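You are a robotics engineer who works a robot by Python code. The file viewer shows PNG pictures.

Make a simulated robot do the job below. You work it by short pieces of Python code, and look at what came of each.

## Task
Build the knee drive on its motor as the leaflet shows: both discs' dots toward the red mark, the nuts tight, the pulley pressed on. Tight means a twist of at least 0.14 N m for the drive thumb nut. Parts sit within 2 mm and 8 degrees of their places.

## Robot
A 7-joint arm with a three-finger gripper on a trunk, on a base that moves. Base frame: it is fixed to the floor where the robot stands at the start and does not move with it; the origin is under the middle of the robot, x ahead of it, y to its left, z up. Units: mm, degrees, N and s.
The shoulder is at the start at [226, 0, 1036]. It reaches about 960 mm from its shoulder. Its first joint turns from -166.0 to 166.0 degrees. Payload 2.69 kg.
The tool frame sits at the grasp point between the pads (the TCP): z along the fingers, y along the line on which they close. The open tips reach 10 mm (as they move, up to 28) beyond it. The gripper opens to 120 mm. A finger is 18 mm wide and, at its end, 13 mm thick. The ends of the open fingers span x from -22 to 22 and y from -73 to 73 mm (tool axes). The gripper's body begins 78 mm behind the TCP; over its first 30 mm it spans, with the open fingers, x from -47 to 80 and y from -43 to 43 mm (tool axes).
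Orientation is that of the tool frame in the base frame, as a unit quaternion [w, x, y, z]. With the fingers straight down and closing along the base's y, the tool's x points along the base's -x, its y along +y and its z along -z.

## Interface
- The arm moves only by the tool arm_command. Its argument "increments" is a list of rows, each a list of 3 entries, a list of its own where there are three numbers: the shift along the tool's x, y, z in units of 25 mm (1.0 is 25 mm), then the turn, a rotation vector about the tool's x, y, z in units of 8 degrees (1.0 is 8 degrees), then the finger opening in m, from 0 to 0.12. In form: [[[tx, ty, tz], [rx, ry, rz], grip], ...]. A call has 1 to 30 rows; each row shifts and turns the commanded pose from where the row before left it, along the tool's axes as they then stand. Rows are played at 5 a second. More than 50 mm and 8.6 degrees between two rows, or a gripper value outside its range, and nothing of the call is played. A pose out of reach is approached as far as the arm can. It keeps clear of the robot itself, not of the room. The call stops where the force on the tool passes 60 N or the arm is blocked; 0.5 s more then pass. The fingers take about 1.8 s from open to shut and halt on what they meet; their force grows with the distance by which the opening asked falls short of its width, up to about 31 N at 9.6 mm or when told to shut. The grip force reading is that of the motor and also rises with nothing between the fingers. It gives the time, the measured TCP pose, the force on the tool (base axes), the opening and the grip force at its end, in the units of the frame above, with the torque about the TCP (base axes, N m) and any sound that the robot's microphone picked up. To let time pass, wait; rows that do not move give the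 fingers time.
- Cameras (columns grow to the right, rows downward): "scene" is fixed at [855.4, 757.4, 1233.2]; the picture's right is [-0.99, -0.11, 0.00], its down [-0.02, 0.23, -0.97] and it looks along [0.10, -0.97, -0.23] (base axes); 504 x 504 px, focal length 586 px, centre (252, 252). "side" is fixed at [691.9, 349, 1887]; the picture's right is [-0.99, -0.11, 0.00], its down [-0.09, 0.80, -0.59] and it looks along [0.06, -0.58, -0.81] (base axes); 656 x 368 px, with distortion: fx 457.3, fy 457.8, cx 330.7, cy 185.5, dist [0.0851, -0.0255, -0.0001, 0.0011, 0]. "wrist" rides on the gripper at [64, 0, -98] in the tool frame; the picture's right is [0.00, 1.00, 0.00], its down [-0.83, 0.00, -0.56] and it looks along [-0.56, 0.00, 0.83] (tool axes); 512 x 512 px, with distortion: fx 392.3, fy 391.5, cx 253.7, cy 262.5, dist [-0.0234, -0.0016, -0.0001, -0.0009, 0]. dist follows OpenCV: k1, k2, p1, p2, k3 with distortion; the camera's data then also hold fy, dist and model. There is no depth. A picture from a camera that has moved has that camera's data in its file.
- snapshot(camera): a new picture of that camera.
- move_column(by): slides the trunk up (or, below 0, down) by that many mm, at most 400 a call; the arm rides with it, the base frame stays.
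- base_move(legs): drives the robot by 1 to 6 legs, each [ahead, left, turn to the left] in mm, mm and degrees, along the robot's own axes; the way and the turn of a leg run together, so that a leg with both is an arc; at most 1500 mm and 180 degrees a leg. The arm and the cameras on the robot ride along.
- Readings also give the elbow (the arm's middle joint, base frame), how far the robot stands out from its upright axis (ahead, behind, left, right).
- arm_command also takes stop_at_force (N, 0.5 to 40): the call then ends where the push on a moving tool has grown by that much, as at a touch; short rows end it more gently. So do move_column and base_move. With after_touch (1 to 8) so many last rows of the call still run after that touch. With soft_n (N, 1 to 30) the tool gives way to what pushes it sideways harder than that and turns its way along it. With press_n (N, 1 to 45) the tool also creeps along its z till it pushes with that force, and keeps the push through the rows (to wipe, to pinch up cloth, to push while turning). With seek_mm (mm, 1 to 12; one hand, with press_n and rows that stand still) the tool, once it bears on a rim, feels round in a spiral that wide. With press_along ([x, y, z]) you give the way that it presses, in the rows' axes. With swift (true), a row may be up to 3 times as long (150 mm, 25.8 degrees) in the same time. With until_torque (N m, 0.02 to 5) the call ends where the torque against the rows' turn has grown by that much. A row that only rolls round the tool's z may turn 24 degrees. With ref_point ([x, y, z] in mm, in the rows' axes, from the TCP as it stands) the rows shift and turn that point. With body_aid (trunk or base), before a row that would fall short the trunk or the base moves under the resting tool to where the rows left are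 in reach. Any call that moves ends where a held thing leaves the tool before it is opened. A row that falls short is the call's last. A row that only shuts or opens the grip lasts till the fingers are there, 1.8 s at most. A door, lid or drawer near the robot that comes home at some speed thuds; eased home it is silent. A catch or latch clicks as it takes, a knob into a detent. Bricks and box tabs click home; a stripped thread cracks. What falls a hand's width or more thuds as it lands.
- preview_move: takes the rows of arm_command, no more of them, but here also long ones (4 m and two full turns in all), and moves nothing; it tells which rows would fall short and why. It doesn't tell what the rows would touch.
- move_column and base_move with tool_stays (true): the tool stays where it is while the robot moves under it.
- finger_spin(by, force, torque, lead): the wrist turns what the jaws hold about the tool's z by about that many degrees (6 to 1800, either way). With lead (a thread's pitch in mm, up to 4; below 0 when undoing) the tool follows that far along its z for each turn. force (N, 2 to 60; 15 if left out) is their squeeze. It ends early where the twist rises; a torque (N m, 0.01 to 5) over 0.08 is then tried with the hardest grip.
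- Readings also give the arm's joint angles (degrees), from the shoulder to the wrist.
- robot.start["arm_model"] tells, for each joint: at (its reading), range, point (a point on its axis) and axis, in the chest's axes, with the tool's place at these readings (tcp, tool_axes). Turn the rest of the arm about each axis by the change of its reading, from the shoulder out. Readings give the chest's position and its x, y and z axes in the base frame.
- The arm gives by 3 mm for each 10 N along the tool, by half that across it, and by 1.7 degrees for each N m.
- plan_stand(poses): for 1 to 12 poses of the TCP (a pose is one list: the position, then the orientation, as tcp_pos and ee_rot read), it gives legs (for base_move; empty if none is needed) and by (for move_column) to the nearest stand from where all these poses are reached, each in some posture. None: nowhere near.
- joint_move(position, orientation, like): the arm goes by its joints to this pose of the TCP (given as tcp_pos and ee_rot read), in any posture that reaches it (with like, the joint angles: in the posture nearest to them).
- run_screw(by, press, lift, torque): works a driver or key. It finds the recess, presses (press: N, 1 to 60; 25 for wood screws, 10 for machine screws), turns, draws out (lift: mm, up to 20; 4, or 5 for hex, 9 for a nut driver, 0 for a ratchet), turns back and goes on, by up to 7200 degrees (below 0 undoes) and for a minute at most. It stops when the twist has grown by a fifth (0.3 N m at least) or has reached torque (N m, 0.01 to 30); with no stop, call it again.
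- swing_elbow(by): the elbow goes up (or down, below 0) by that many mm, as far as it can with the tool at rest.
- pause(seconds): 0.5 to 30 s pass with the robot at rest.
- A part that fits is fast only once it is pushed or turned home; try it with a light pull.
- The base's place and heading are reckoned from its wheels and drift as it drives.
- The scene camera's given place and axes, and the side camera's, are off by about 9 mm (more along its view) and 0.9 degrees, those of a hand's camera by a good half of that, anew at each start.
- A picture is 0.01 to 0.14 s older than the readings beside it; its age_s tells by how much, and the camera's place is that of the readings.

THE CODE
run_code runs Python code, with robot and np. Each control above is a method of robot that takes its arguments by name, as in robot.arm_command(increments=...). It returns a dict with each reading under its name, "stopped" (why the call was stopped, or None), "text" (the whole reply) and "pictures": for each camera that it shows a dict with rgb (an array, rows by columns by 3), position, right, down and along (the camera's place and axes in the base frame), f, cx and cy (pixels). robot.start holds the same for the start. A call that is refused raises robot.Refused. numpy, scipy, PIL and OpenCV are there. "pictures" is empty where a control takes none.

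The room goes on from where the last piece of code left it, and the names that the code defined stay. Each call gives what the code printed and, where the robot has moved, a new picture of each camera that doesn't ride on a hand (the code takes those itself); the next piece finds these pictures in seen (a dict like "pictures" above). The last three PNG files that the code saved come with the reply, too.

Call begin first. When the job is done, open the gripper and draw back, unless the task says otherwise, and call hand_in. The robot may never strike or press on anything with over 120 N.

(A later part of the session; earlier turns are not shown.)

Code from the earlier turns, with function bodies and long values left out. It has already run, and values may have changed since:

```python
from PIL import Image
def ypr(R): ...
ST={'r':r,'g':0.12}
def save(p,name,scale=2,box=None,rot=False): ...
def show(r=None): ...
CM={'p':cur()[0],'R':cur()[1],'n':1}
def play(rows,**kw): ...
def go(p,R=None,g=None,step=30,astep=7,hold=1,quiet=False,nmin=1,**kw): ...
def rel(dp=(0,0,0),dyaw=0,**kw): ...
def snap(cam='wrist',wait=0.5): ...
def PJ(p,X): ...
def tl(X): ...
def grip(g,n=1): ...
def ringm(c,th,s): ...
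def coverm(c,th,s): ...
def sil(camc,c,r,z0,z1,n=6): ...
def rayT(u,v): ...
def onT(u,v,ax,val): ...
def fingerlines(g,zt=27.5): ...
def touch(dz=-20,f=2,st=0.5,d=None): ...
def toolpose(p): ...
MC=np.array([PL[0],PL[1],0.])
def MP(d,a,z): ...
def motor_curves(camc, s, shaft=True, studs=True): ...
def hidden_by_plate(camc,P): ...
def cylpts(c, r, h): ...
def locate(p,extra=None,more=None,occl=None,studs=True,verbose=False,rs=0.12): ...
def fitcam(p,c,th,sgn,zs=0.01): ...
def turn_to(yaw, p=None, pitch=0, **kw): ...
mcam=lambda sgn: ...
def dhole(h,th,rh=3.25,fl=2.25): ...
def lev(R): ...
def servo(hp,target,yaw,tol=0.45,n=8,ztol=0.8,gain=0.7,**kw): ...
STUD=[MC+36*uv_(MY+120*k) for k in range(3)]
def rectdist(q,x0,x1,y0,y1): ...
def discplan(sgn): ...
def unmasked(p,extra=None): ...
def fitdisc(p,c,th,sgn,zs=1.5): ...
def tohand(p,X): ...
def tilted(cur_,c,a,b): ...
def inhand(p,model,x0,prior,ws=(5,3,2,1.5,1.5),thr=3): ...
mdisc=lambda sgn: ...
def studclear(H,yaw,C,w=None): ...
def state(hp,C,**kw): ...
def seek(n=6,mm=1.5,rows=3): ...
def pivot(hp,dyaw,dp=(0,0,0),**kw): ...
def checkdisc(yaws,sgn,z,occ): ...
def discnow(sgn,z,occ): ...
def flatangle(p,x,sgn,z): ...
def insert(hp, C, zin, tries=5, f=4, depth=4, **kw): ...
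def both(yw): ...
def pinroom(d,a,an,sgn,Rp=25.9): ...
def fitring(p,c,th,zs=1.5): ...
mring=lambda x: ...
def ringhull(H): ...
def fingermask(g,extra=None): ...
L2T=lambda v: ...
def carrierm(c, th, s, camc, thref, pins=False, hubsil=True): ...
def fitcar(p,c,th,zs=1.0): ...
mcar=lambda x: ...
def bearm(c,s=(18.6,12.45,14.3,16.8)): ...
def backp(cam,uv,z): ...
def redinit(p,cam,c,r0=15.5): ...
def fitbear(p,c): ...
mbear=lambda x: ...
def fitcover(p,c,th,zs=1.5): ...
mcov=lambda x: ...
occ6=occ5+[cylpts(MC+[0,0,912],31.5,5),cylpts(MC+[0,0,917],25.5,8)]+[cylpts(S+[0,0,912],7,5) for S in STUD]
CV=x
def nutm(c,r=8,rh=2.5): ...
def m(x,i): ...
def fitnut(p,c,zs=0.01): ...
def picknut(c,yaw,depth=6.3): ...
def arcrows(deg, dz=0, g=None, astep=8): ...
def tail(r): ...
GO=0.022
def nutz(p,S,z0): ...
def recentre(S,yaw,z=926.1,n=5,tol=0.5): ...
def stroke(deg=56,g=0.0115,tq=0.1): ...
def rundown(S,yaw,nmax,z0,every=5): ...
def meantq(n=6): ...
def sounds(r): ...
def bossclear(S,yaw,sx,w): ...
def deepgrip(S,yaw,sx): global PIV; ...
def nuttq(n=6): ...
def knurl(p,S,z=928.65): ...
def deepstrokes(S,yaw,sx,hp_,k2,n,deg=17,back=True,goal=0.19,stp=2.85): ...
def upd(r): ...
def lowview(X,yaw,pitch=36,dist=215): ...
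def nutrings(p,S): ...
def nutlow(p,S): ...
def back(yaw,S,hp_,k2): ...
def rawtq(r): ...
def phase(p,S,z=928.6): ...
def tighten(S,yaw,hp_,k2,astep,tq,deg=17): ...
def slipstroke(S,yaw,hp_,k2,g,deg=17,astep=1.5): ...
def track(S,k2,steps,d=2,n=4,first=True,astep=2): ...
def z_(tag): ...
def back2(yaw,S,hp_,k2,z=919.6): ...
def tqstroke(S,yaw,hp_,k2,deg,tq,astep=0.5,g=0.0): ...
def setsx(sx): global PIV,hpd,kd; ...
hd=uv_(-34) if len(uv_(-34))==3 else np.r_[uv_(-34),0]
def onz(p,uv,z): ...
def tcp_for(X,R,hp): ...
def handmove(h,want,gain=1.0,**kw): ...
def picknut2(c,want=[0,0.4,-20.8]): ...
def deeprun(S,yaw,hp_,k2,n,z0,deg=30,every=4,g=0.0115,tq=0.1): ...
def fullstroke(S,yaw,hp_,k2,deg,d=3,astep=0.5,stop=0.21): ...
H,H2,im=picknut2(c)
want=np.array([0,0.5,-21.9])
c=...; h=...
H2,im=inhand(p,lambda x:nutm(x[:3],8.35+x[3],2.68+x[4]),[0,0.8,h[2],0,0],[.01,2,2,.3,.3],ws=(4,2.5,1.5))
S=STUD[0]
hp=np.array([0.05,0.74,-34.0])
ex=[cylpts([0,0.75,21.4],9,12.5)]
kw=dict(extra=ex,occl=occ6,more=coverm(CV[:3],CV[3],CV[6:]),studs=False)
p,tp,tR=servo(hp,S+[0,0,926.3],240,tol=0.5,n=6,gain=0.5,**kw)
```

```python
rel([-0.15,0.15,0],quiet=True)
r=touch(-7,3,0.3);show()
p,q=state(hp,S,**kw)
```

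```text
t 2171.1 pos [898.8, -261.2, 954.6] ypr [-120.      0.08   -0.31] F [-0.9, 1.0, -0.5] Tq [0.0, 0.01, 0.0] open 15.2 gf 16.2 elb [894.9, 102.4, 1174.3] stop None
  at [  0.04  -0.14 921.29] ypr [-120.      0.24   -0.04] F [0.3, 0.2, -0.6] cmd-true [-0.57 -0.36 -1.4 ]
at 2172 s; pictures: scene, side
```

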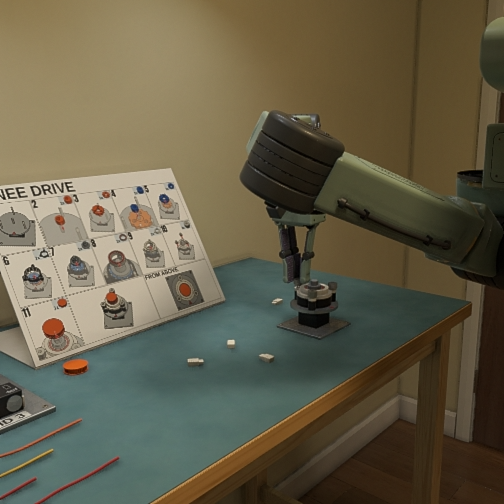

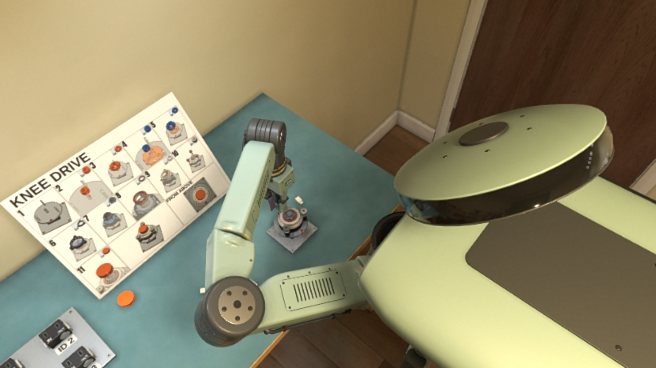

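```python
PIV=np.array([0,0.7,0])
r=play([[[0,0,0],[0,0,0],ST['g']]]*6+arcrows(102,astep=6),press_n=3);show()
p,q=state(hp,S,**kw)
r=touch(4,5,0.25);show()
p,q=state(hp,S,**kw);save(p,'w',1.5)
```

```text
t 2176.7 pos [900.3, -260.9, 953.1] ypr [138.06   0.07   0.15] F [-2.5, 3.1, 3.8] Tq [0.09, 0.08, 0.01] open 15.2 gf 16.4 elb [923.1, 82.4, 1087.8] stop None
  at [  0.12  -0.24 919.71] ypr [138.05   0.01   0.2 ] F [-2.5, 3.2, 2.0] cmd-true [-1.27  0.17 -0.6 ]
t 2180.2 pos [900.2, -261.1, 953.1] ypr [138.06   0.23  -0.28] F [-0.5, 0.3, 0.1] Tq [-0.03, 0.02, -0.08] open 15.2 gf 16.7 elb [911.8, 97.8, 1128.9] stop stopped in row 12: the force on the tool changed by as much as was asked; the commanded pose now lies on the row's line, as far along as the tool got
  at [  0.16  -0.19 919.73] ypr [137.91   0.25  -0.17] F [-2.3, 1.9, -3.1] cmd-true [-1.27  0.39 -0.63]
at 2181 s; pictures: scene, side, w.png
```

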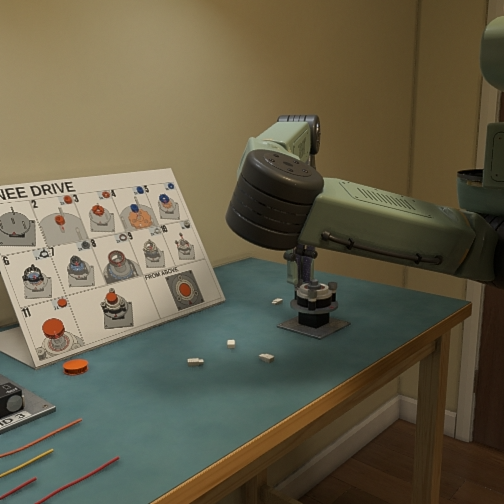

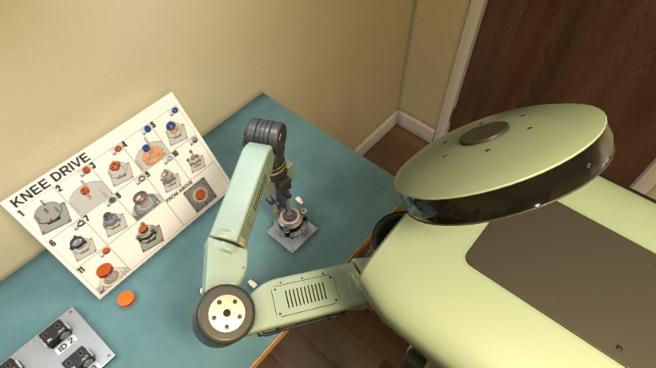

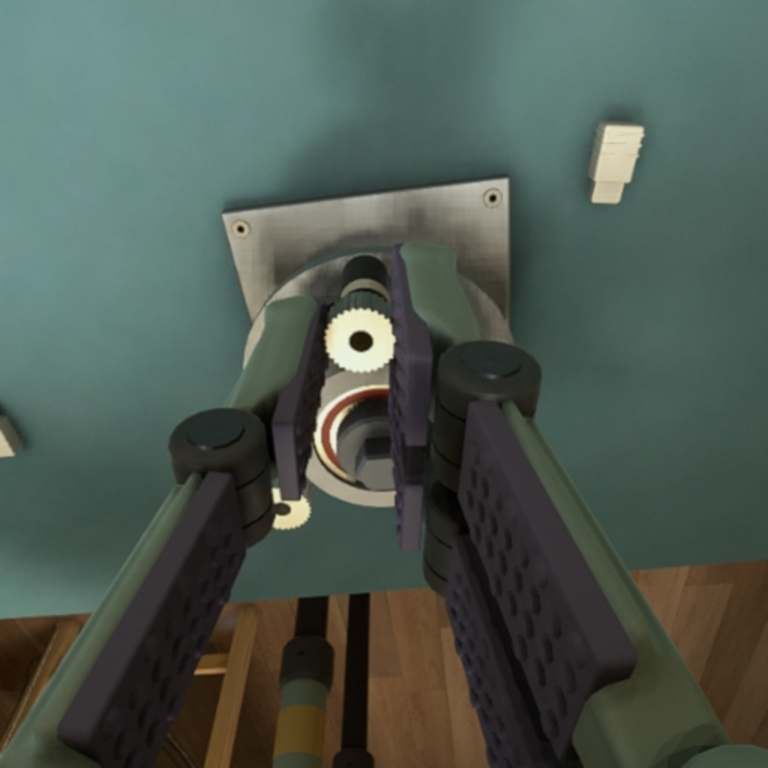

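```python
grip(GO,1);grip(GO,2)
r=touch(10,4,1.0)
turn_to(194,[S[0],S[1],CM['p'][2]])
p,tp,tR=recentre(S,194,z=932,n=3,tol=0.8);z0=nutz(p,S,932.1);print('top',z0)
st,tot=rundown(S,194,15,z0);print(st,tot)
grip(GO,1);grip(GO,2)
if st: play(arcrows(-((194-ypr(CM['R'])[0]+180)%360-180)))
p,tp,tR=recentre(S,194,z=925.9,n=2,tol=0.6);z0=nutz(p,S,z0-1.8);print('top',z0);save(p,'w',1.5)
```

```text
t 2186.7 pos [901.7, -261.4, 966.0] ypr [-165.64    0.11   -0.01] F [-0.3, 0.3, 0.1] Tq [0.05, -0.03, -0.01] open 21.7 gf 0.0 elb [892.8, 96.7, 1171.5] stop None
   err [0.86 0.04 2.8 ] J [-70.5, 110.2, 71.1, 126.8, 62.6, 92.0, -108.0]
  servo e [-1.82  1.05 -5.01] yaw -0.13 tilt [0.09 0.24] F [-0.4, 0.9, -0.3] cmd-true [-1.49  0.25 -0.74]
  servo e [-0.38 -1.01  0.65] yaw -0.11 tilt [0.07 0.23] F [0.1, -0.2, 0.6] cmd-true [-1.59 -0.65 -0.  ]
  servo e [ 0.47  0.1  -0.35] yaw -0.11 tilt [0.1 0.2] F [-0.3, 0.2, -0.3] cmd-true [-0.72 -0.22 -0.2 ]
top 931.6593010711548
  servo e [ 0.5   0.12 -6.43] yaw -0.1 tilt [0.1  0.21] F [-0.7, -0.3, -0.4] cmd-true [-0.7  -0.2  -0.18]
  servo e [0.4  0.06 0.13] yaw -0.13 tilt [0.02 0.25] F [-0.1, 0.2, -0.1] cmd-true [-0.31  0.18 -0.24]
turned 0 nut top 931.82
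  stroke 56.2 open 16.1 gf 11.0 F [0.3, 2.7, -0.1] Tq [0.09, -0.01, 0.0] elb z 1130.8  []
  stroke 56.2 open 15.4 gf 10.9 F [0.1, 1.3, 1.0] Tq [0.03, -0.04, 0.02] elb z 1129.7  []
  stroke 56.2 open 15.9 gf 10.6 F [1.4, 1.7, 2.3] Tq [-0.01, -0.05, 0.01] elb z 1121.2  []
  stroke 56.3 open 15.1 gf 10.8 F [-0.2, -1.0, 0.5] Tq [0.04, -0.04, 0.0] elb z 1126.0  []
  stroke 56.1 open 16.0 gf 11.3 F [-1.2, 2.7, 1.1] Tq [0.1, 0.02, 0.01] elb z 1127.4  []
  servo e [-0.17 -0.49 -0.16] yaw 0.05 tilt [-0.32  0.45] F [0.4, -0.3, 0.5] cmd-true [ 0.01 -0.57 -0.59]
  servo e [-0.11 -0.58 -0.17] yaw 0.08 tilt [ 0.12 -0.14] F [0.0, -0.3, -0.4] cmd-true [-0.05 -0.84 -0.51]
turned 281 nut top 931.16
  stroke 56.0 open 15.1 gf 11.0 F [0.2, -1.0, 0.4] Tq [0.02, -0.01, 0.01] elb z 1126.8  []
  stroke 56.6 open 15.9 gf 10.8 F [0.3, 1.3, 3.3] Tq [0.01, 0.02, -0.02] elb z 1128.6  []
  stroke 56.2 open 15.1 gf 10.9 F [-0.5, 0.5, 0.7] Tq [-0.02, 0.0, 0.01] elb z 1129.3  []
  stroke 55.8 open 15.8 gf 10.4 F [0.0, 0.6, -0.4] Tq [0.04, -0.09, 0.0] elb z 1129.8  []
  stroke 56.3 open 15.5 gf 11.0 F [0.0, 0.4, 0.5] Tq [0.0, -0.01, -0.01] elb z 1132.8  []
  servo e [-0.97 -0.03  1.39] yaw -0.17 tilt [ 0.17 -0.16] F [1.0, -0.8, -0.2] cmd-true [-1.55  0.03  0.33]
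  servo e [0.07 0.09 1.36] yaw -0.11 tilt [ 0.17 -0.16] F [0.7, -0.6, -1.2] cmd-true [-1.02  0.01  0.8 ]
  servo e [ 0.18 -0.88 -0.14] yaw -0.11 tilt [ 0.2  -0.19] F [-0.2, 0.0, 0.2] cmd-true [-0.77 -0.74  0.1 ]
  servo e [ 0.06  0.14 -0.1 ] yaw -0.11 tilt [ 0.18 -0.18] F [0.5, -0.9, 0.1] cmd-true [-0.78 -0.27 -0.08]
turned 562 nut top 930.51
  stroke 56.0 open 15.9 gf 11.0 F [-0.8, 0.8, 0.7] Tq [0.0, -0.04, 0.06] elb z 1126.5  []
  stroke 55.9 open 15.1 gf 10.9 F [0.3, 0.3, -0.5] Tq [0.0, 0.0, 0.01] elb z 1123.9  []
  stroke 56.2 open 16.0 gf 10.9 F [-0.3, -0.5, 0.3] Tq [0.02, 0.01, 0.02] elb z 1127.7  []
  stroke 56.3 open 16.0 gf 12.5 F [0.5, 1.0, 0.8] Tq [0.03, -0.01, -0.01] elb z 1130.4  []
  stroke 55.9 open 15.8 gf 10.5 F [2.1, 4.2, 0.2] Tq [0.09, -0.12, 0.04] elb z 1128.3  []
False 842.2456293727746
  servo e [ 0.11 -0.43 -0.51] yaw 0.0 tilt [ 0.09 -0.1 ] F [-0.9, -0.5, -0.2] cmd-true [-0.36 -0.85 -1.  ]
top 929.9204147930086
at 2275 s; pictures: scene, side, w.png
```

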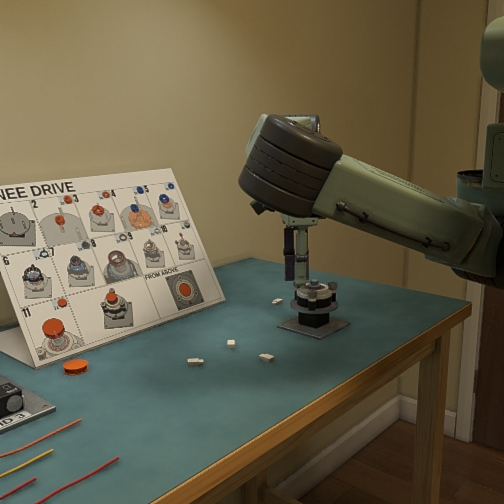

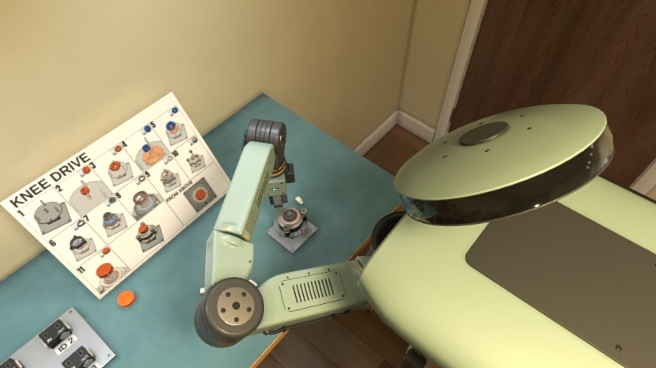

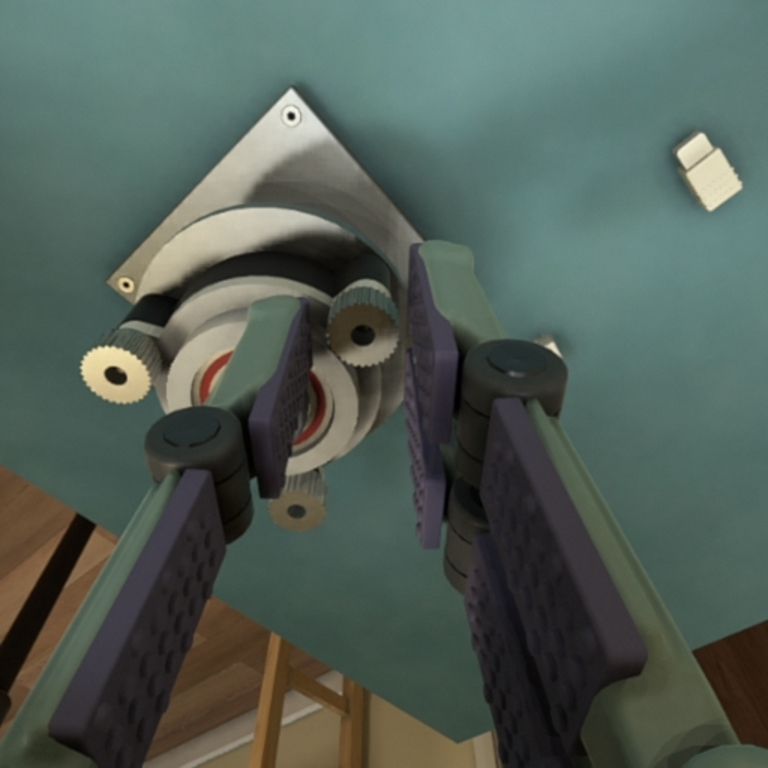

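```python
print([(y,round(float(min(bossclear(S,y,8.3,8.3),bossclear(S,y,8.3,11))),1)) for y in range(150,195,3)])
p,q,hpd,kd=deepgrip(S,186,8.3)
z0,tot=deeprun(S,186,hpd,kd,18,929.9,every=3)
```

```text
[(150, -0.5), (153, 0.3), (156, 1.0), (159, 1.8), (162, 2.6), (165, 3.4), (168, 4.2), (171, 5.0), (174, 5.8), (177, 5.0), (180, 4.0), (183, 2.9), (186, 1.7), (189, 0.5), (192, -0.8)]
  servo e [-0.72 -1.49 -2.44] yaw 0.1 tilt [ 0.26 -0.15] F [-0.1, -0.2, -0.4] cmd-true [-1.08 -1.22  0.22]
  servo e [ 0.08  0.64 -0.39] yaw 0.09 tilt [ 0.22 -0.18] F [0.0, -0.3, -0.2] cmd-true [-0.92 -0.39 -0.13]
  servo e [ 0.21 -0.38 -0.49] yaw 0.1 tilt [ 0.2 -0.1] F [0.0, 0.2, 0.1] cmd-true [-0.4  -0.81 -0.46]
  at [ -1.09  -0.77 919.65] ypr [-174.08    0.18   -0.09] F [0.0, -0.4, -0.3] cmd-true [ 0.15  0.14 -0.19]
turned 0 top 929.84
  stroke 30.0 op 16.7 gf 14.7 F [-1.3, 0.9, 0.7] tq 0.013 elb 1129.1 
  stroke 30.1 op 17.1 gf 16.5 F [-0.2, -0.4, 0.6] tq -0.014 elb 1131.4 
  stroke 30.1 op 17.4 gf 16.4 F [-1.6, -2.2, 2.9] tq 0.008 elb 1125.7 
turned 90 top 929.6
  stroke 30.2 op 16.9 gf 15.0 F [-0.3, -2.5, 0.3] tq -0.0 elb 1129.3 
  stroke 30.2 op 16.4 gf 12.7 F [-1.2, 2.1, 2.4] tq 0.012 elb 1125.2 
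  stroke 30.1 op 16.8 gf 13.3 F [0.1, -1.3, 0.4] tq 0.01 elb 1127.4 
turned 181 top 929.52
  stroke 30.1 op 17.2 gf 15.8 F [2.1, 2.9, -0.1] tq -0.021 elb 1130.2 
  stroke 30.2 op 17.3 gf 16.0 F [-1.8, 2.7, 3.7] tq -0.005 elb 1129.1 
  stroke 29.9 op 17.0 gf 15.1 F [1.7, -1.0, -0.4] tq -0.002 elb 1124.9 
turned 271 top 929.19
  stroke 29.7 op 16.2 gf 12.9 F [-0.7, -0.9, 2.5] tq 0.011 elb 1128.8 
  stroke 30.2 op 16.5 gf 12.7 F [0.2, -3.8, -0.7] tq 0.032 elb 1124.6 
  stroke 29.7 op 16.7 gf 13.3 F [0.1, -3.9, 0.3] tq 0.021 elb 1128.1 
turned 360 top 928.97
  stroke 30.1 op 17.1 gf 13.5 F [-0.6, -2.9, 0.0] tq 0.036 elb 1132.7 
  stroke 30.0 op 17.1 gf 16.0 F [0.4, 0.0, 0.7] tq 0.001 elb 1130.7 
  stroke 30.1 op 17.1 gf 14.9 F [0.8, -3.7, 0.2] tq 0.044 elb 1129.1 
turned 451 top 928.82
  stroke 29.9 op 16.5 gf 12.8 F [1.9, 0.8, 2.6] tq 0.062 elb 1132.5 
  stroke 30.2 op 16.9 gf 15.6 F [-0.2, -1.1, 0.6] tq 0.051 elb 1130.9 
  stroke 30.0 op 17.0 gf 15.8 F [0.6, -1.1, 2.8] tq 0.104 elb 1131.5
at 2391 s; pictures: scene, side
```

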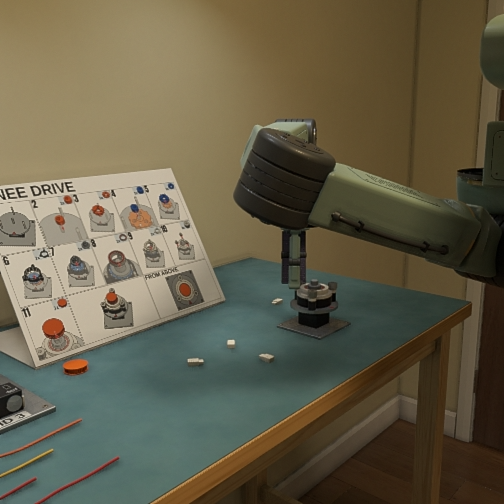

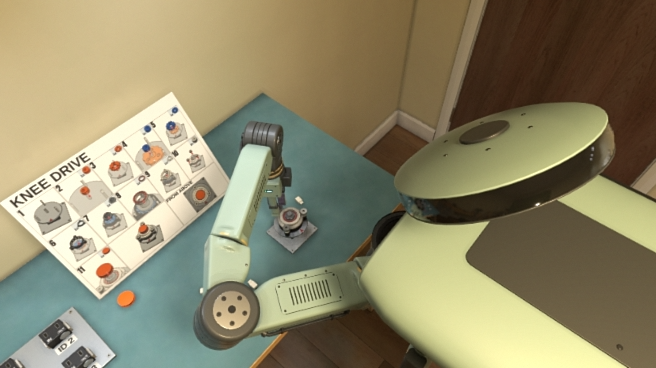

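```python
setsx(8.6)
p,tot=fullstroke(S,186,hpd,kd,30,stop=0.2)
p,tot=fullstroke(S,186,hpd,kd,30,stop=0.2)
```

```text
start phase (30, 3.34, 13746, array([-0.1,  0.1]))
  yaw -177.2 nut + 3.0 sum 3.0 ( 30 10469 ) tq 0.122 rest 0.021 Fh [-0.6 -2.6 -0.3] h [  8.3   0.1 -19.3] elb 1154.4 
  yaw 180.0 nut + 2.8 sum 5.8 ( 30 4435 ) tq 0.139 rest 0.093 Fh [-0.2  0.1  3.8] h [  8.3   0.1 -19.3] elb 1151.4 
  yaw 176.8 nut + 3.1 sum 8.8 ( 30 5644 ) tq 0.095 rest -0.002 Fh [ 0.7 -1.8  2.3] h [  8.3   0.1 -19.3] elb 1146.8 
  yaw 174.1 nut + 2.6 sum 11.5 ( 30 15163 ) tq 0.105 rest 0.101 Fh [ 0.6 -1.7  2.5] h [  8.3   0.2 -19.2] elb 1143.4 
  yaw 171.1 nut + 2.8 sum 14.3 ( 30 16185 ) tq 0.112 rest 0.06 Fh [ 1.1 -6.   0.5] h [  8.3   0.1 -19.2] elb 1143.0 
  yaw 168.0 nut + 2.6 sum 16.9 ( 30 11155 ) tq 0.146 rest 0.052 Fh [-1.7 -4.2 -0.2] h [  8.3   0.1 -19.2] elb 1140.5 
  yaw 165.1 nut + 2.5 sum 19.4 ( 30 15502 ) tq 0.129 rest 0.084 Fh [ 1.1 -4.5 -0.2] h [  8.3   0.  -19.2] elb 1139.9 
  yaw 162.1 nut + 2.2 sum 21.6 ( 30 18644 ) tq 0.176 rest 0.065 Fh [ 1.2 -3.   0.9] h [  9.1  -0.5 -18.9] elb 1138.1 
  yaw 159.0 nut + 2.6 sum 24.2 ( 30 24492 ) tq 0.177 rest 0.039 Fh [ 2.1 -5.4 -0.1] h [  9.1  -0.5 -18.9] elb 1137.4 
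  yaw 156.0 nut + 2.8 sum 27.0 ( 30 22904 ) tq 0.108 rest 0.073 Fh [ 4.4 -6.7  0.6] h [  9.2  -0.6 -19. ] elb 1133.5 
!! resync [0.68 0.35 6.74]
start phase (30, 0.07, 3522, array([-0.1,  0. ]))
  yaw -176.9 nut + 0.3 sum 0.3 ( 30 10609 ) tq 0.127 rest 0.064 Fh [ 0.  -3.1  0.9] h [  8.1   0.1 -18.8] elb 1155.3 
  yaw 179.9 nut + 0.1 sum 0.3 ( 30 12818 ) tq 0.008 rest -0.035 Fh [ 0.3 -3.2 -0.6] h [  8.5  -0.  -18.7] elb 1153.6 
  yaw 177.0 nut + -0.2 sum 0.2 ( 30 6055 ) tq 0.072 rest -0.013 Fh [ 0.1 -2.6  0.8] h [  9.   -0.1 -18.7] elb 1154.5 
  yaw 173.6 nut + 0.1 sum 0.3 ( 30 15480 ) tq 0.05 rest -0.012 Fh [ 0.9 -2.3  2. ] h [  9.3  -0.  -18.5] elb 1148.0 
  yaw 170.7 nut + 0.2 sum 0.5 ( 30 16865 ) tq 0.109 rest 0.04 Fh [-1.5 -3.4  0.3] h [  9.2   0.  -18.6] elb 1146.5 
  yaw 168.0 nut + 0.5 sum 1.0 ( 30 11115 ) tq 0.106 rest 0.029 Fh [-2.5 -0.7  2.8] h [  9.    0.  -18.7] elb 1143.6 
  yaw 164.7 nut + 2.3 sum 3.3 ( 30 14463 ) tq 0.112 rest 0.065 Fh [-0.4 -7.2 -0. ] h [  8.9  -0.  -18.7] elb 1139.6 
  yaw 161.8 nut + 1.9 sum 5.2 ( 30 21395 ) tq 0.161 rest 0.074 Fh [ 1.4 -3.6  0.3] h [  9.6  -0.5 -18.3] elb 1133.7 
  yaw 158.7 nut + 2.1 sum 7.4 ( 30 18821 ) tq 0.163 rest 0.068 Fh [-0.7 -6.2  2. ] h [  9.6  -0.7 -18.4] elb 1136.4 
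  yaw 156.1 nut + 2.1 sum 9.5 ( 30 24313 ) tq 0.126 rest 0.059 Fh [-1.2 -4.2  0.4] h [  9.6  -0.4 -18.3] elb 1135.5
at 2442 s; pictures: scene, side
```

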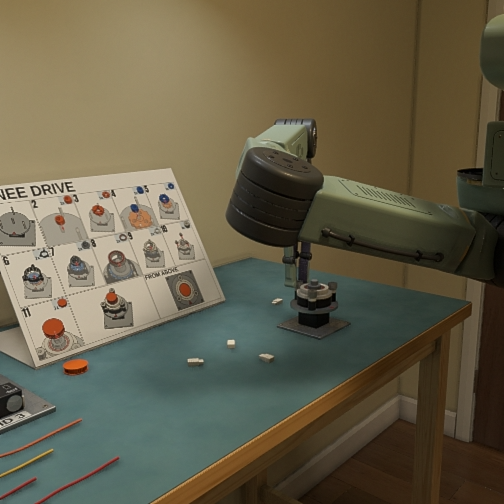

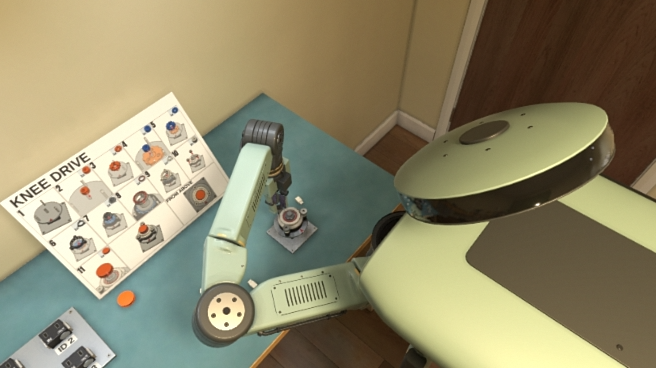

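```python
p,tot=fullstroke(S,184,hpd,kd,27,stop=0.2)
```

```text
start phase (30, 2.31, 14362, array([-0., -0.]))
  yaw -179.0 nut + 1.6 sum 1.6 ( 30 10246 ) tq 0.173 rest 0.033 Fh [ 2.2 -1.5  0.2] h [  8.3   0.1 -18.6] elb 1157.0 
  yaw 178.1 nut + 1.1 sum 2.7 ( 30 5701 ) tq 0.14 rest 0.088 Fh [ 1.5 -2.3  3.3] h [  8.4   0.  -18.6] elb 1151.8 
  yaw 174.9 nut + 0.6 sum 3.4 ( 30 15589 ) tq 0.109 rest 0.059 Fh [ 0.8  1.3 -0.4] h [  8.7   0.1 -18.5] elb 1151.1 
  yaw 171.9 nut + 0.6 sum 3.9 ( 30 15855 ) tq 0.077 rest 0.054 Fh [ 0.4 -3.2  2.9] h [  8.5   0.1 -18.4] elb 1151.0 
  yaw 169.0 nut + 0.1 sum 4.0 ( 30 21338 ) tq -0.034 rest -0.031 Fh [ 1.1 -5.4 -0.1] h [  8.8   0.  -18.4] elb 1146.7 
  yaw 165.9 nut + -0.1 sum 3.9 ( 30 13453 ) tq -0.006 rest -0.06 Fh [-0.6 -6.3  0.1] h [  9.3  -0.1 -18.4] elb 1143.5 
  yaw 162.6 nut + 0.0 sum 3.9 ( 30 16477 ) tq 0.063 rest 0.066 Fh [-1.8 -3.9  1.1] h [  9.8  -0.3 -18.4] elb 1136.3 
  yaw 160.2 nut + 0.0 sum 3.9 ( 30 22154 ) tq 0.071 rest 0.046 Fh [-2.7 -2.5  0.8] h [ 10.4  -0.6 -18. ] elb 1132.9 
  yaw 157.0 nut + 0.3 sum 4.2 ( 30 18299 ) tq 0.139 rest 0.058 Fh [-2.3 -3.4  0.4] h [ 10.3  -0.6 -18.2] elb 1135.9
at 2467 s; pictures: scene, side
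```

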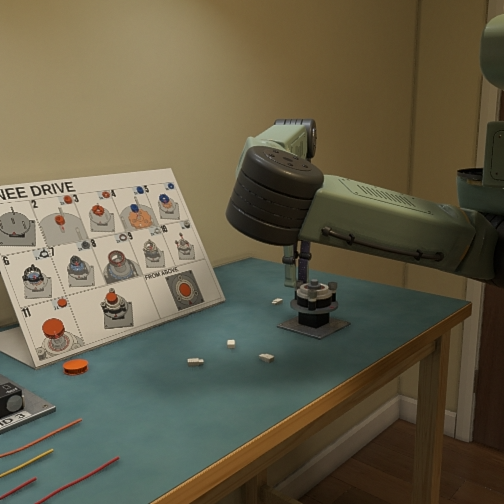

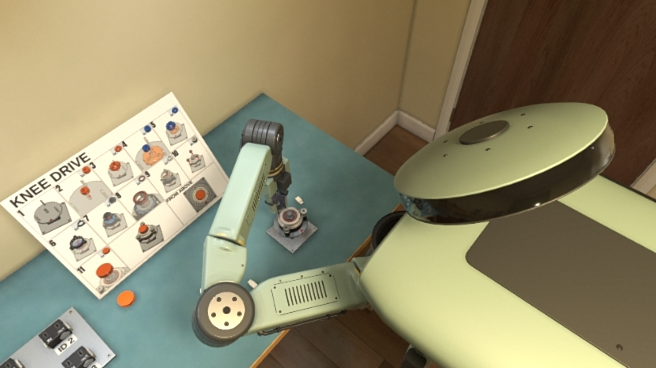

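```python
setsx(8.3)
p,tot=fullstroke(S,183,hpd,kd,24,stop=0.2)
```

```text
start phase (30, 9.83, 12890, array([-0.1, -0. ]))
  yaw -179.7 nut + 2.0 sum 2.0 ( 30 11579 ) tq 0.182 rest 0.052 Fh [ 0.5 -2.7  1.2] h [  8.    0.1 -18.2] elb 1154.7 
  yaw 177.1 nut + 2.5 sum 4.5 ( 30 13336 ) tq 0.181 rest 0.067 Fh [-1.7 -2.6  0.6] h [  8.    0.  -18.2] elb 1156.0 
  yaw 174.1 nut + 2.1 sum 6.6 ( 30 13417 ) tq 0.169 rest 0.125 Fh [ 1.9 -7.  -0.5] h [  7.9   0.  -18.2] elb 1154.4 
  yaw 170.9 nut + 2.6 sum 9.2 ( 30 16166 ) tq 0.186 rest 0.076 Fh [ 1.4 -5.6  0.9] h [  7.9   0.1 -18.2] elb 1148.4 
  yaw 168.2 nut + 1.3 sum 10.5 ( 30 17535 ) tq 0.183 rest 0.085 Fh [ 1.2 -8.7 -0. ] h [  7.8   0.1 -18.2] elb 1146.0 
  yaw 165.1 nut + 0.9 sum 11.5 ( 30 15711 ) tq 0.155 rest 0.104 Fh [ 2.5 -5.4  1. ] h [  7.9   0.  -18.3] elb 1140.7 
  yaw 161.8 nut + 0.7 sum 12.2 ( 30 19908 ) tq 0.127 rest 0.116 Fh [ 2.8 -6.8  0.1] h [  9.   -0.7 -18. ] elb 1138.2 
  yaw 159.1 nut + 0.5 sum 12.7 ( 30 25199 ) tq 0.056 rest 0.084 Fh [ 1.6 -6.8  0.1] h [  9.3  -0.6 -17.9] elb 1137.3
at 2490 s; pictures: scene, side
```

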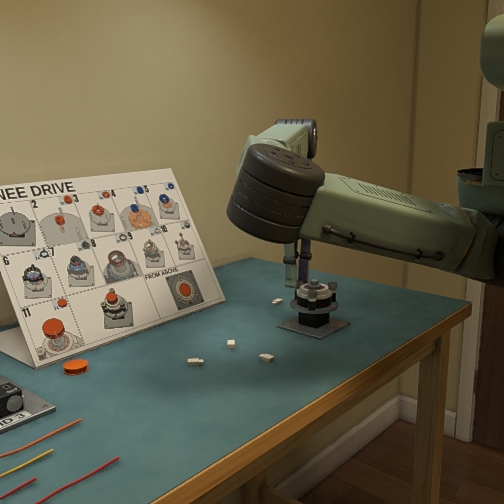

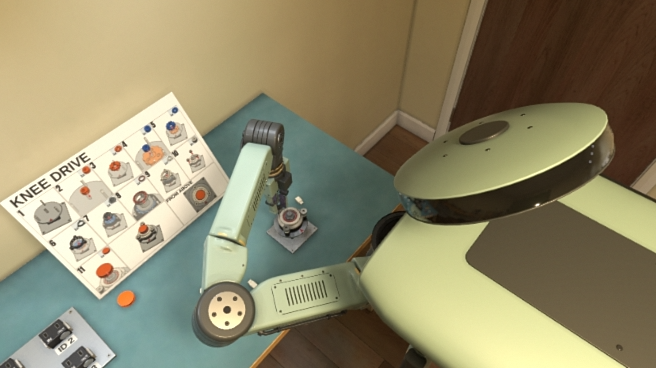

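```python
p,tot=fullstroke(S,171,hpd,kd,15,stop=0.2)
grip(GO,1);grip(GO,2);p=snap();locate(p,**kd);print(phase(p,S))
```

```text
start phase (30, 9.05, 21369, array([ 0., -0.]))
  yaw 168.2 nut + 2.8 sum 2.8 ( 30 18787 ) tq 0.199 rest 0.078 Fh [ 3.8 -2.3  0.9] h [  8.4   0.1 -19. ] elb 1144.8 
  yaw 165.2 nut + 2.6 sum 5.4 ( 30 12973 ) tq 0.19 rest 0.097 Fh [3.5 1.2 0.1] h [  8.4   0.  -19.1] elb 1140.9 
  yaw 162.2 nut + 1.6 sum 7.0 ( 30 21472 ) tq 0.185 rest 0.057 Fh [ 1.5  0.6 -0.1] h [  9.4  -0.6 -18.6] elb 1141.5 
  yaw 159.0 nut + 2.2 sum 9.2 ( 30 20807 ) tq 0.147 rest 0.068 Fh [ 0.9 -0.8 -0.5] h [  9.5  -0.7 -18.8] elb 1139.1 
  yaw 155.7 nut + 2.3 sum 11.5 ( 30 22213 ) tq 0.174 rest 0.085 Fh [ 1.9 -2.9  0.4] h [  9.5  -0.7 -18.8] elb 1134.5 
(30, 9.64, 27002, array([ 0.9, -1. ]))
at 2510 s; pictures: scene, side
```

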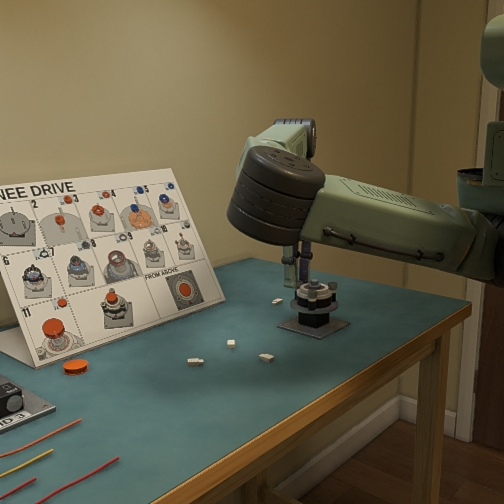

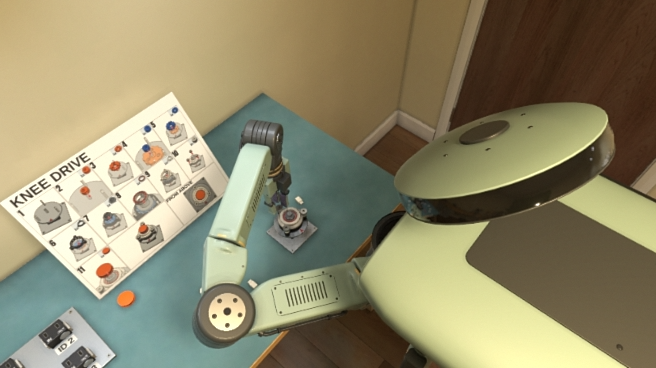

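```python
p,tot=fullstroke(S,182.5,hpd,kd,12,stop=0.2)
grip(GO,1);grip(GO,2)
r=touch(32,4,1.2)
S=STUD[2]
turn_to(64,[S[0],S[1],982])
p,q,hpd,kd=deepgrip(S,64,8.5)
p,tot=fullstroke(S,63.5,hpd,kd,18,stop=0.2)
```

```text
start phase (30, 9.32, 6169, array([-0. , -0.1]))
  yaw 179.6 nut + -0.6 sum -0.6 ( 30 12252 ) tq -0.009 rest 0.019 Fh [-2.1  3.5 -0.3] h [  9.1  -0.1 -18.8] elb 1155.1 
  yaw 176.5 nut + -0.0 sum -0.6 ( 30 7035 ) tq 0.041 rest -0.014 Fh [-3.3  3.4  0.8] h [  9.5  -0.2 -18.7] elb 1149.0 
  yaw 173.3 nut + 0.1 sum -0.5 ( 30 16322 ) tq 0.032 rest 0.041 Fh [-4.1  0.9  3. ] h [  9.7  -0.1 -18.6] elb 1147.1 
  yaw 170.6 nut + 0.1 sum -0.4 ( 30 9824 ) tq 0.021 rest 0.048 Fh [-3.4 -0.2 -0.3] h [  9.7  -0.1 -18.6] elb 1148.5 
t 2534.3 pos [837.7, -254.7, 983.4] ypr [64.27  0.13 -0.22] F [-0.4, -0.3, 0.4] Tq [-0.02, 0.01, -0.04] open 22.4 gf 0.0 elb [912.5, 89.0, 1137.5] stop None
   err [-0.97  1.9   1.4 ] J [-66.7, 103.1, 61.0, 134.7, 60.2, 100.2, 8.2]
  servo e [ -0.66  -0.32 -27.79] yaw 0.31 tilt [-0.16 -0.2 ] F [-0.2, 0.9, 0.5] cmd-true [-0.54 -0.33 -0.05]
  servo e [0.6  1.31 0.09] yaw -0.14 tilt [0.34 0.12] F [-0.2, -1.0, -0.7] cmd-true [ 0.18  0.91 -0.06]
  servo e [-0.15  0.28 -0.86] yaw -0.09 tilt [-0.4   0.26] F [0.1, 0.7, -0.3] cmd-true [-0.15  0.63 -0.79]
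  at [ -0.21  -0.13 920.19] ypr [64.24 -0.43  0.32] F [0.1, 0.0, -0.2] cmd-true [-0.05  0.67 -0.47]
start phase (30, 6.57, 12283, array([-0.1,  0.1]))
  yaw 60.4 nut + 0.5 sum 0.5 ( 30 17124 ) tq 0.105 rest 0.069 Fh [-1.5  0.5 -0.9] h [  8.7  -0.  -19. ] elb 1120.9 
  yaw 57.0 nut + 0.0 sum 0.5 ( 30 18090 ) tq -0.011 rest -0.016 Fh [-0.3  0.1  0.4] h [  9.2  -0.1 -19. ] elb 1117.4 
  yaw 54.4 nut + 0.1 sum 0.6 ( 30 18910 ) tq 0.038 rest 0.05 Fh [-1.7 -0.9 -0.5] h [  9.5  -0.3 -19. ] elb 1114.2 
  yaw 51.3 nut + -0.0 sum 0.6 ( 30 22767 ) tq 0.038 rest 0.044 Fh [-2.9 -2.2  2.6] h [  9.9  -0.2 -19. ] elb 1131.1 
  yaw 48.5 nut + 0.0 sum 0.6 ( 30 23129 ) tq 0.069 rest 0.05 Fh [-4.  -2.3 -0.7] h [  9.9  -0.1 -18.9] elb 1128.8 
  yaw 45.1 nut + 0.2 sum 0.8 ( 30 22840 ) tq 0.1 rest 0.077 Fh [-2.  -2.4  0.2] h [ 10.1  -0.5 -18.7] elb 1124.7
at 2558 s; pictures: scene, side
```

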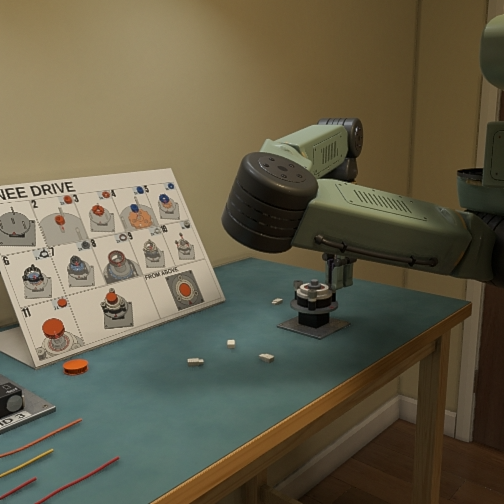

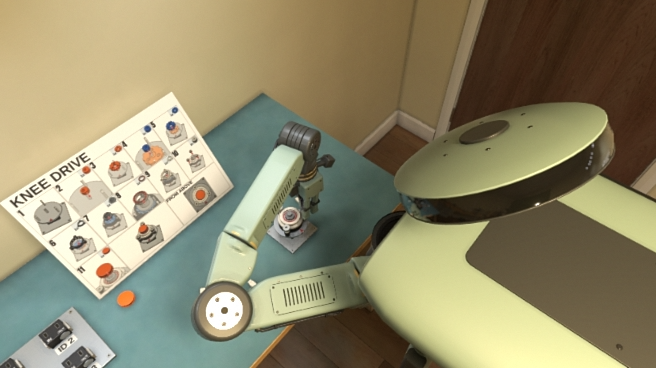

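```python
p,tot=fullstroke(S,42.5,hpd,kd,10,d=2,astep=0.4,stop=0.215)
grip(GO,1);grip(GO,2);p=snap();locate(p,**kd);print(phase(p,S))
```

```text
start phase (30, 5.75, 25214, array([-0., -0.]))
  yaw 40.4 nut + 0.8 sum 0.8 ( 30 21870 ) tq 0.181 rest 0.068 Fh [ 1.9  2.2 -0.4] h [  8.5  -0.4 -17.4] elb 1122.5 
  yaw 38.5 nut + 0.8 sum 1.6 ( 30 21152 ) tq 0.191 rest 0.084 Fh [-0.9 -0.2  0. ] h [  8.5  -0.4 -17.4] elb 1120.1 
  yaw 36.6 nut + 0.9 sum 2.5 ( 30 20411 ) tq 0.208 rest 0.114 Fh [ 0.   0.2 -0.8] h [  8.4  -0.4 -17.5] elb 1118.3 
  yaw 34.6 nut + 1.0 sum 3.5 ( 30 18829 ) tq 0.163 rest 0.1 Fh [ 1.8 -3.9  0.7] h [  8.5  -0.1 -17.5] elb 1112.9 
  yaw 32.5 nut + 1.1 sum 4.6 ( 30 17829 ) tq 0.228 rest 0.118 Fh [ 2.5  0.3 -0.2] h [  8.6  -0.2 -17.4] elb 1114.6 
(30, 1.12, 20716, array([-0.1,  0.1]))
at 2574 s; pictures: scene, side
```

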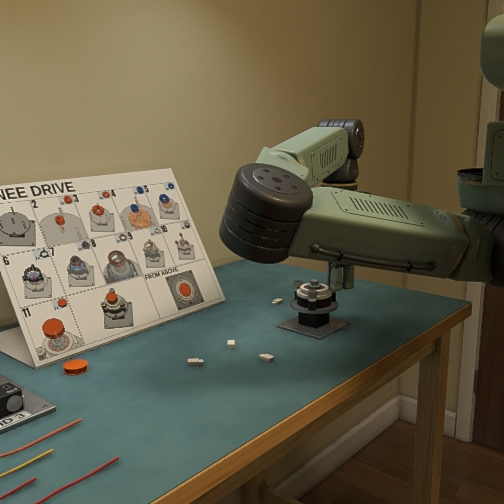

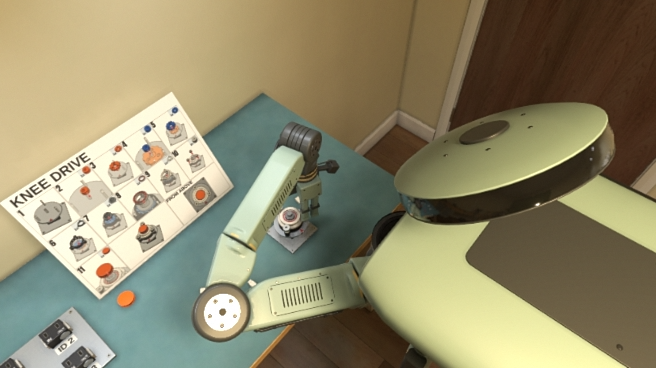

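```python
r=touch(32,4,1.2)
ims=[]
for yaw in (86,205):
    p=lowview(MC+[0,0,920],yaw,pitch=34,dist=215)
    if p is None: continue
    for k in range(3): print(k,end=' ');nutlow(p,STUD[k])
    uv=PJ(p,np.array([MC+[0,0,915]]))[0].astype(int)
    ims.append(np.array(Image.fromarray(p['rgb']).crop((uv[0]-110,uv[1]-90,uv[0]+110,uv[1]+90)).resize((880,720),Image.BICUBIC).rotate(180)))
Image.fromarray(np.hstack(ims)).save('w.png')
```

```text
t 2582.4 pos [865.0, -333.3, 986.4] ypr [85.79 -0.08  0.08] F [-0.3, -0.1, 0.4] Tq [0.03, 0.03, -0.01] open 99.9 gf 0.1 elb [924.1, 23.9, 1184.2] stop None
   err [ 0.21 -1.3   1.4 ] J [-56.5, 111.8, 70.7, 122.8, 61.3, 93.1, -10.2]
t 2585.0 pos [865.0, -331.4, 957.7] ypr [85.89 33.81  0.15] F [1.0, 0.3, -0.2] Tq [-0.03, 0.0, -0.01] open 99.9 gf 0.0 elb [923.7, -113.2, 1207.4] stop None
   err [0.21 0.6  1.88] J [-33.2, 118.5, 92.8, 109.4, 56.2, 111.6, -12.8]
0 nut top 928.51 ear bottom 911.21 diff 17.3
1 nut top 928.64 ear bottom 912.09 diff 16.55
2 nut top 928.49 ear bottom 911.5 diff 16.99
t 2591.2 pos [953.4, -203.3, 984.3] ypr [-154.93   -0.06    0.25] F [-0.1, 0.3, -0.6] Tq [-0.01, 0.0, 0.01] open 99.9 gf 0.0 elb [857.1, 146.8, 1181.8] stop None
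   err [-0.36 -0.75 -0.7 ] J [-80.7, 111.6, 71.1, 122.2, 61.9, 93.2, -104.4]
t 2594.3 pos [952.9, -202.9, 956.7] ypr [-155.     33.93   -0.02] F [-1.0, -0.2, -0.9] Tq [0.0, -0.02, -0.01] open 99.9 gf 0.1 elb [883.4, 154.9, 1090.2] stop None
   err [-0.86 -0.35  0.88] J [-78.9, 97.0, 78.3, 107.3, 45.5, 98.4, -93.8]
0 nut top 928.56 ear bottom 911.82 diff 16.74
1 nut top 928.53 ear bottom 911.48 diff 17.05
2 nut top 928.56 ear bottom 912.32 diff 16.23
at 2596 s; pictures: scene, side, w.png
```

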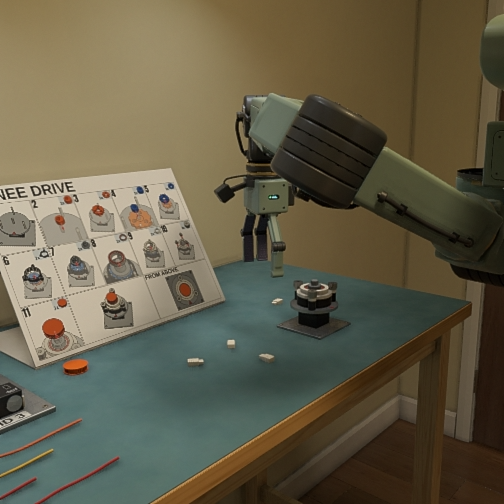

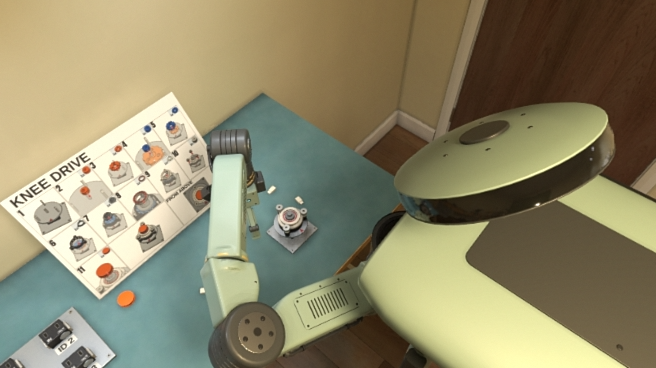

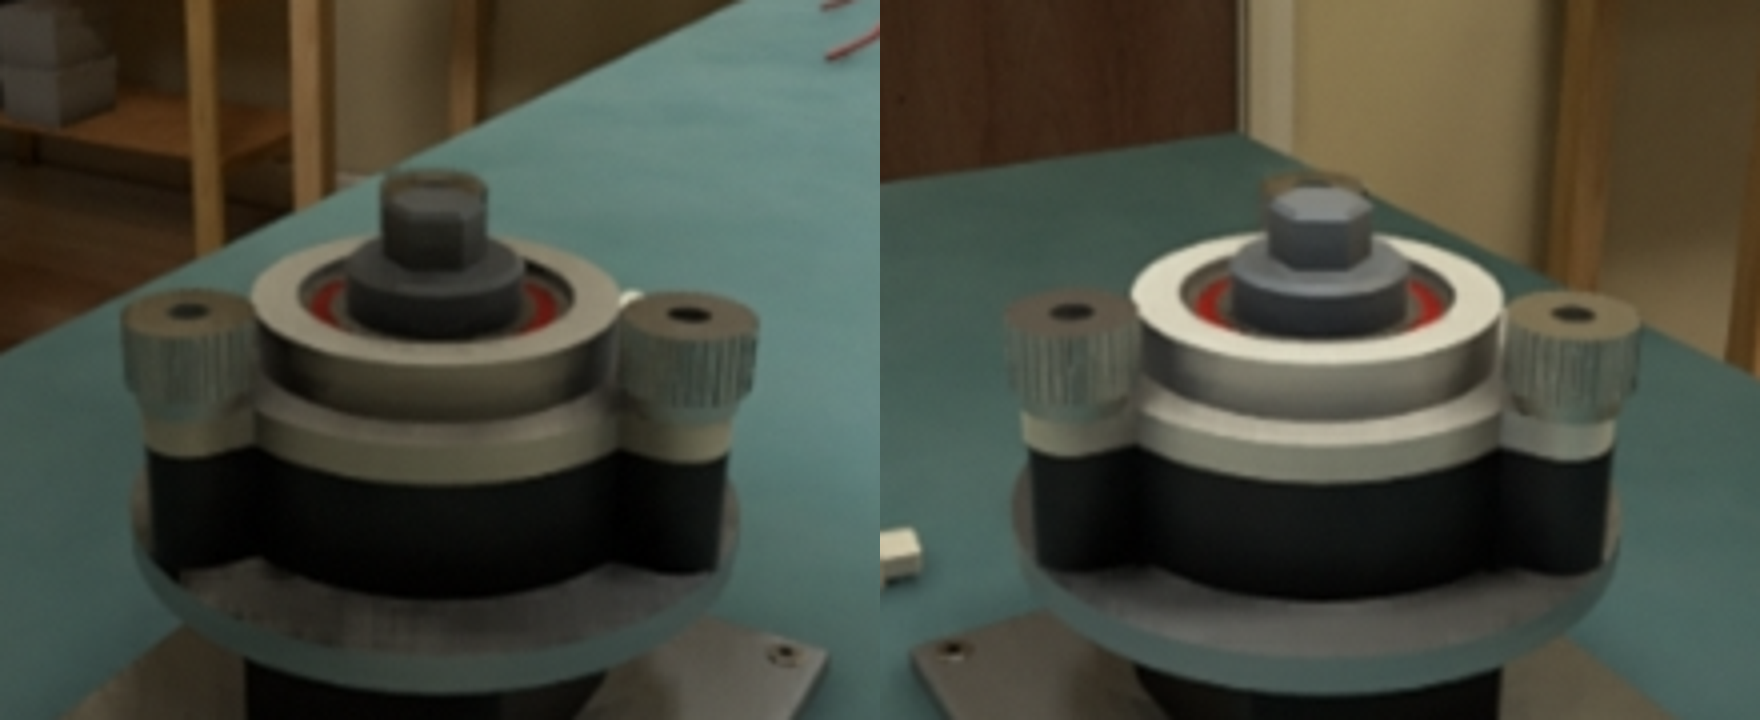

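```python
PU=np.array([1224.4,-19.3,862.0]);print(tl(PU))
turn_to(90,[1000,-170,1020],g=0.06)
turn_to(-34,np.r_[PU[:2],1000]-hd*40,g=0.06)
p1=snap()
go(np.r_[PU[:2],935]-hd*25,step=12,stop_at_force=5)
p=snap();save(p,'w',1.5)
uv=PJ(p,np.array([PU]))[0].astype(int);save(p,'z',5,box=(uv[0]-70,uv[1]-80,uv[0]+70,uv[1]+60),rot=True)
```

```text
[345.33 701.72 862.  ]
t 2600.2 pos [999.5, -170.6, 1019.6] ypr [89.76 -0.08  0.08] F [0.0, -0.2, 0.6] Tq [0.01, -0.04, 0.01] open 59.9 gf 0.1 elb [862.7, 150.8, 1154.1] stop None
   err [-0.5 -0.6 -0.4] J [-80.2, 106.8, 66.8, 112.5, 64.9, 103.7, 17.9]
  NOTE 2604.2 out of reach, approached as far as the arm can: row 18 (row 18: joint 6, 7 at its end (1 is at the shoulder); short by 14.0 mm and 7.0 degrees)
!! OUT OF REACH
t 2604.2 pos [1179.3, -5.5, 1001.8] ypr [-26.35   0.42   0.22] F [-1.3, 0.8, 0.3] Tq [-0.01, -0.02, -0.02] open 59.9 gf 0.0 elb [889.1, 146.2, 1082.6] stop None
   err [-11.94  -8.57   1.8 ] J [-77.0, 95.5, 65.5, 76.4, 90.5, 114.7, 172.6]
  NOTE 2606.2 out of reach, approached as far as the arm can: row 3 (row 3: joint 6, 7 at its end (1 is at the shoulder); short by 11.0 mm and 0.0 degrees)
!! OUT OF REACH
t 2606.2 pos [1186.2, -8.5, 976.5] ypr [-25.77   0.2    0.16] F [0.5, -0.2, -0.3] Tq [0.02, 0.0, 0.01] open 59.9 gf 0.2 elb [892.7, 145.8, 1065.0] stop None
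   err [-17.47  -3.18  41.5 ] J [-76.2, 91.7, 64.9, 77.0, 94.4, 114.6, 172.1]
at 2607 s; pictures: scene, side, w.png, z.png
```

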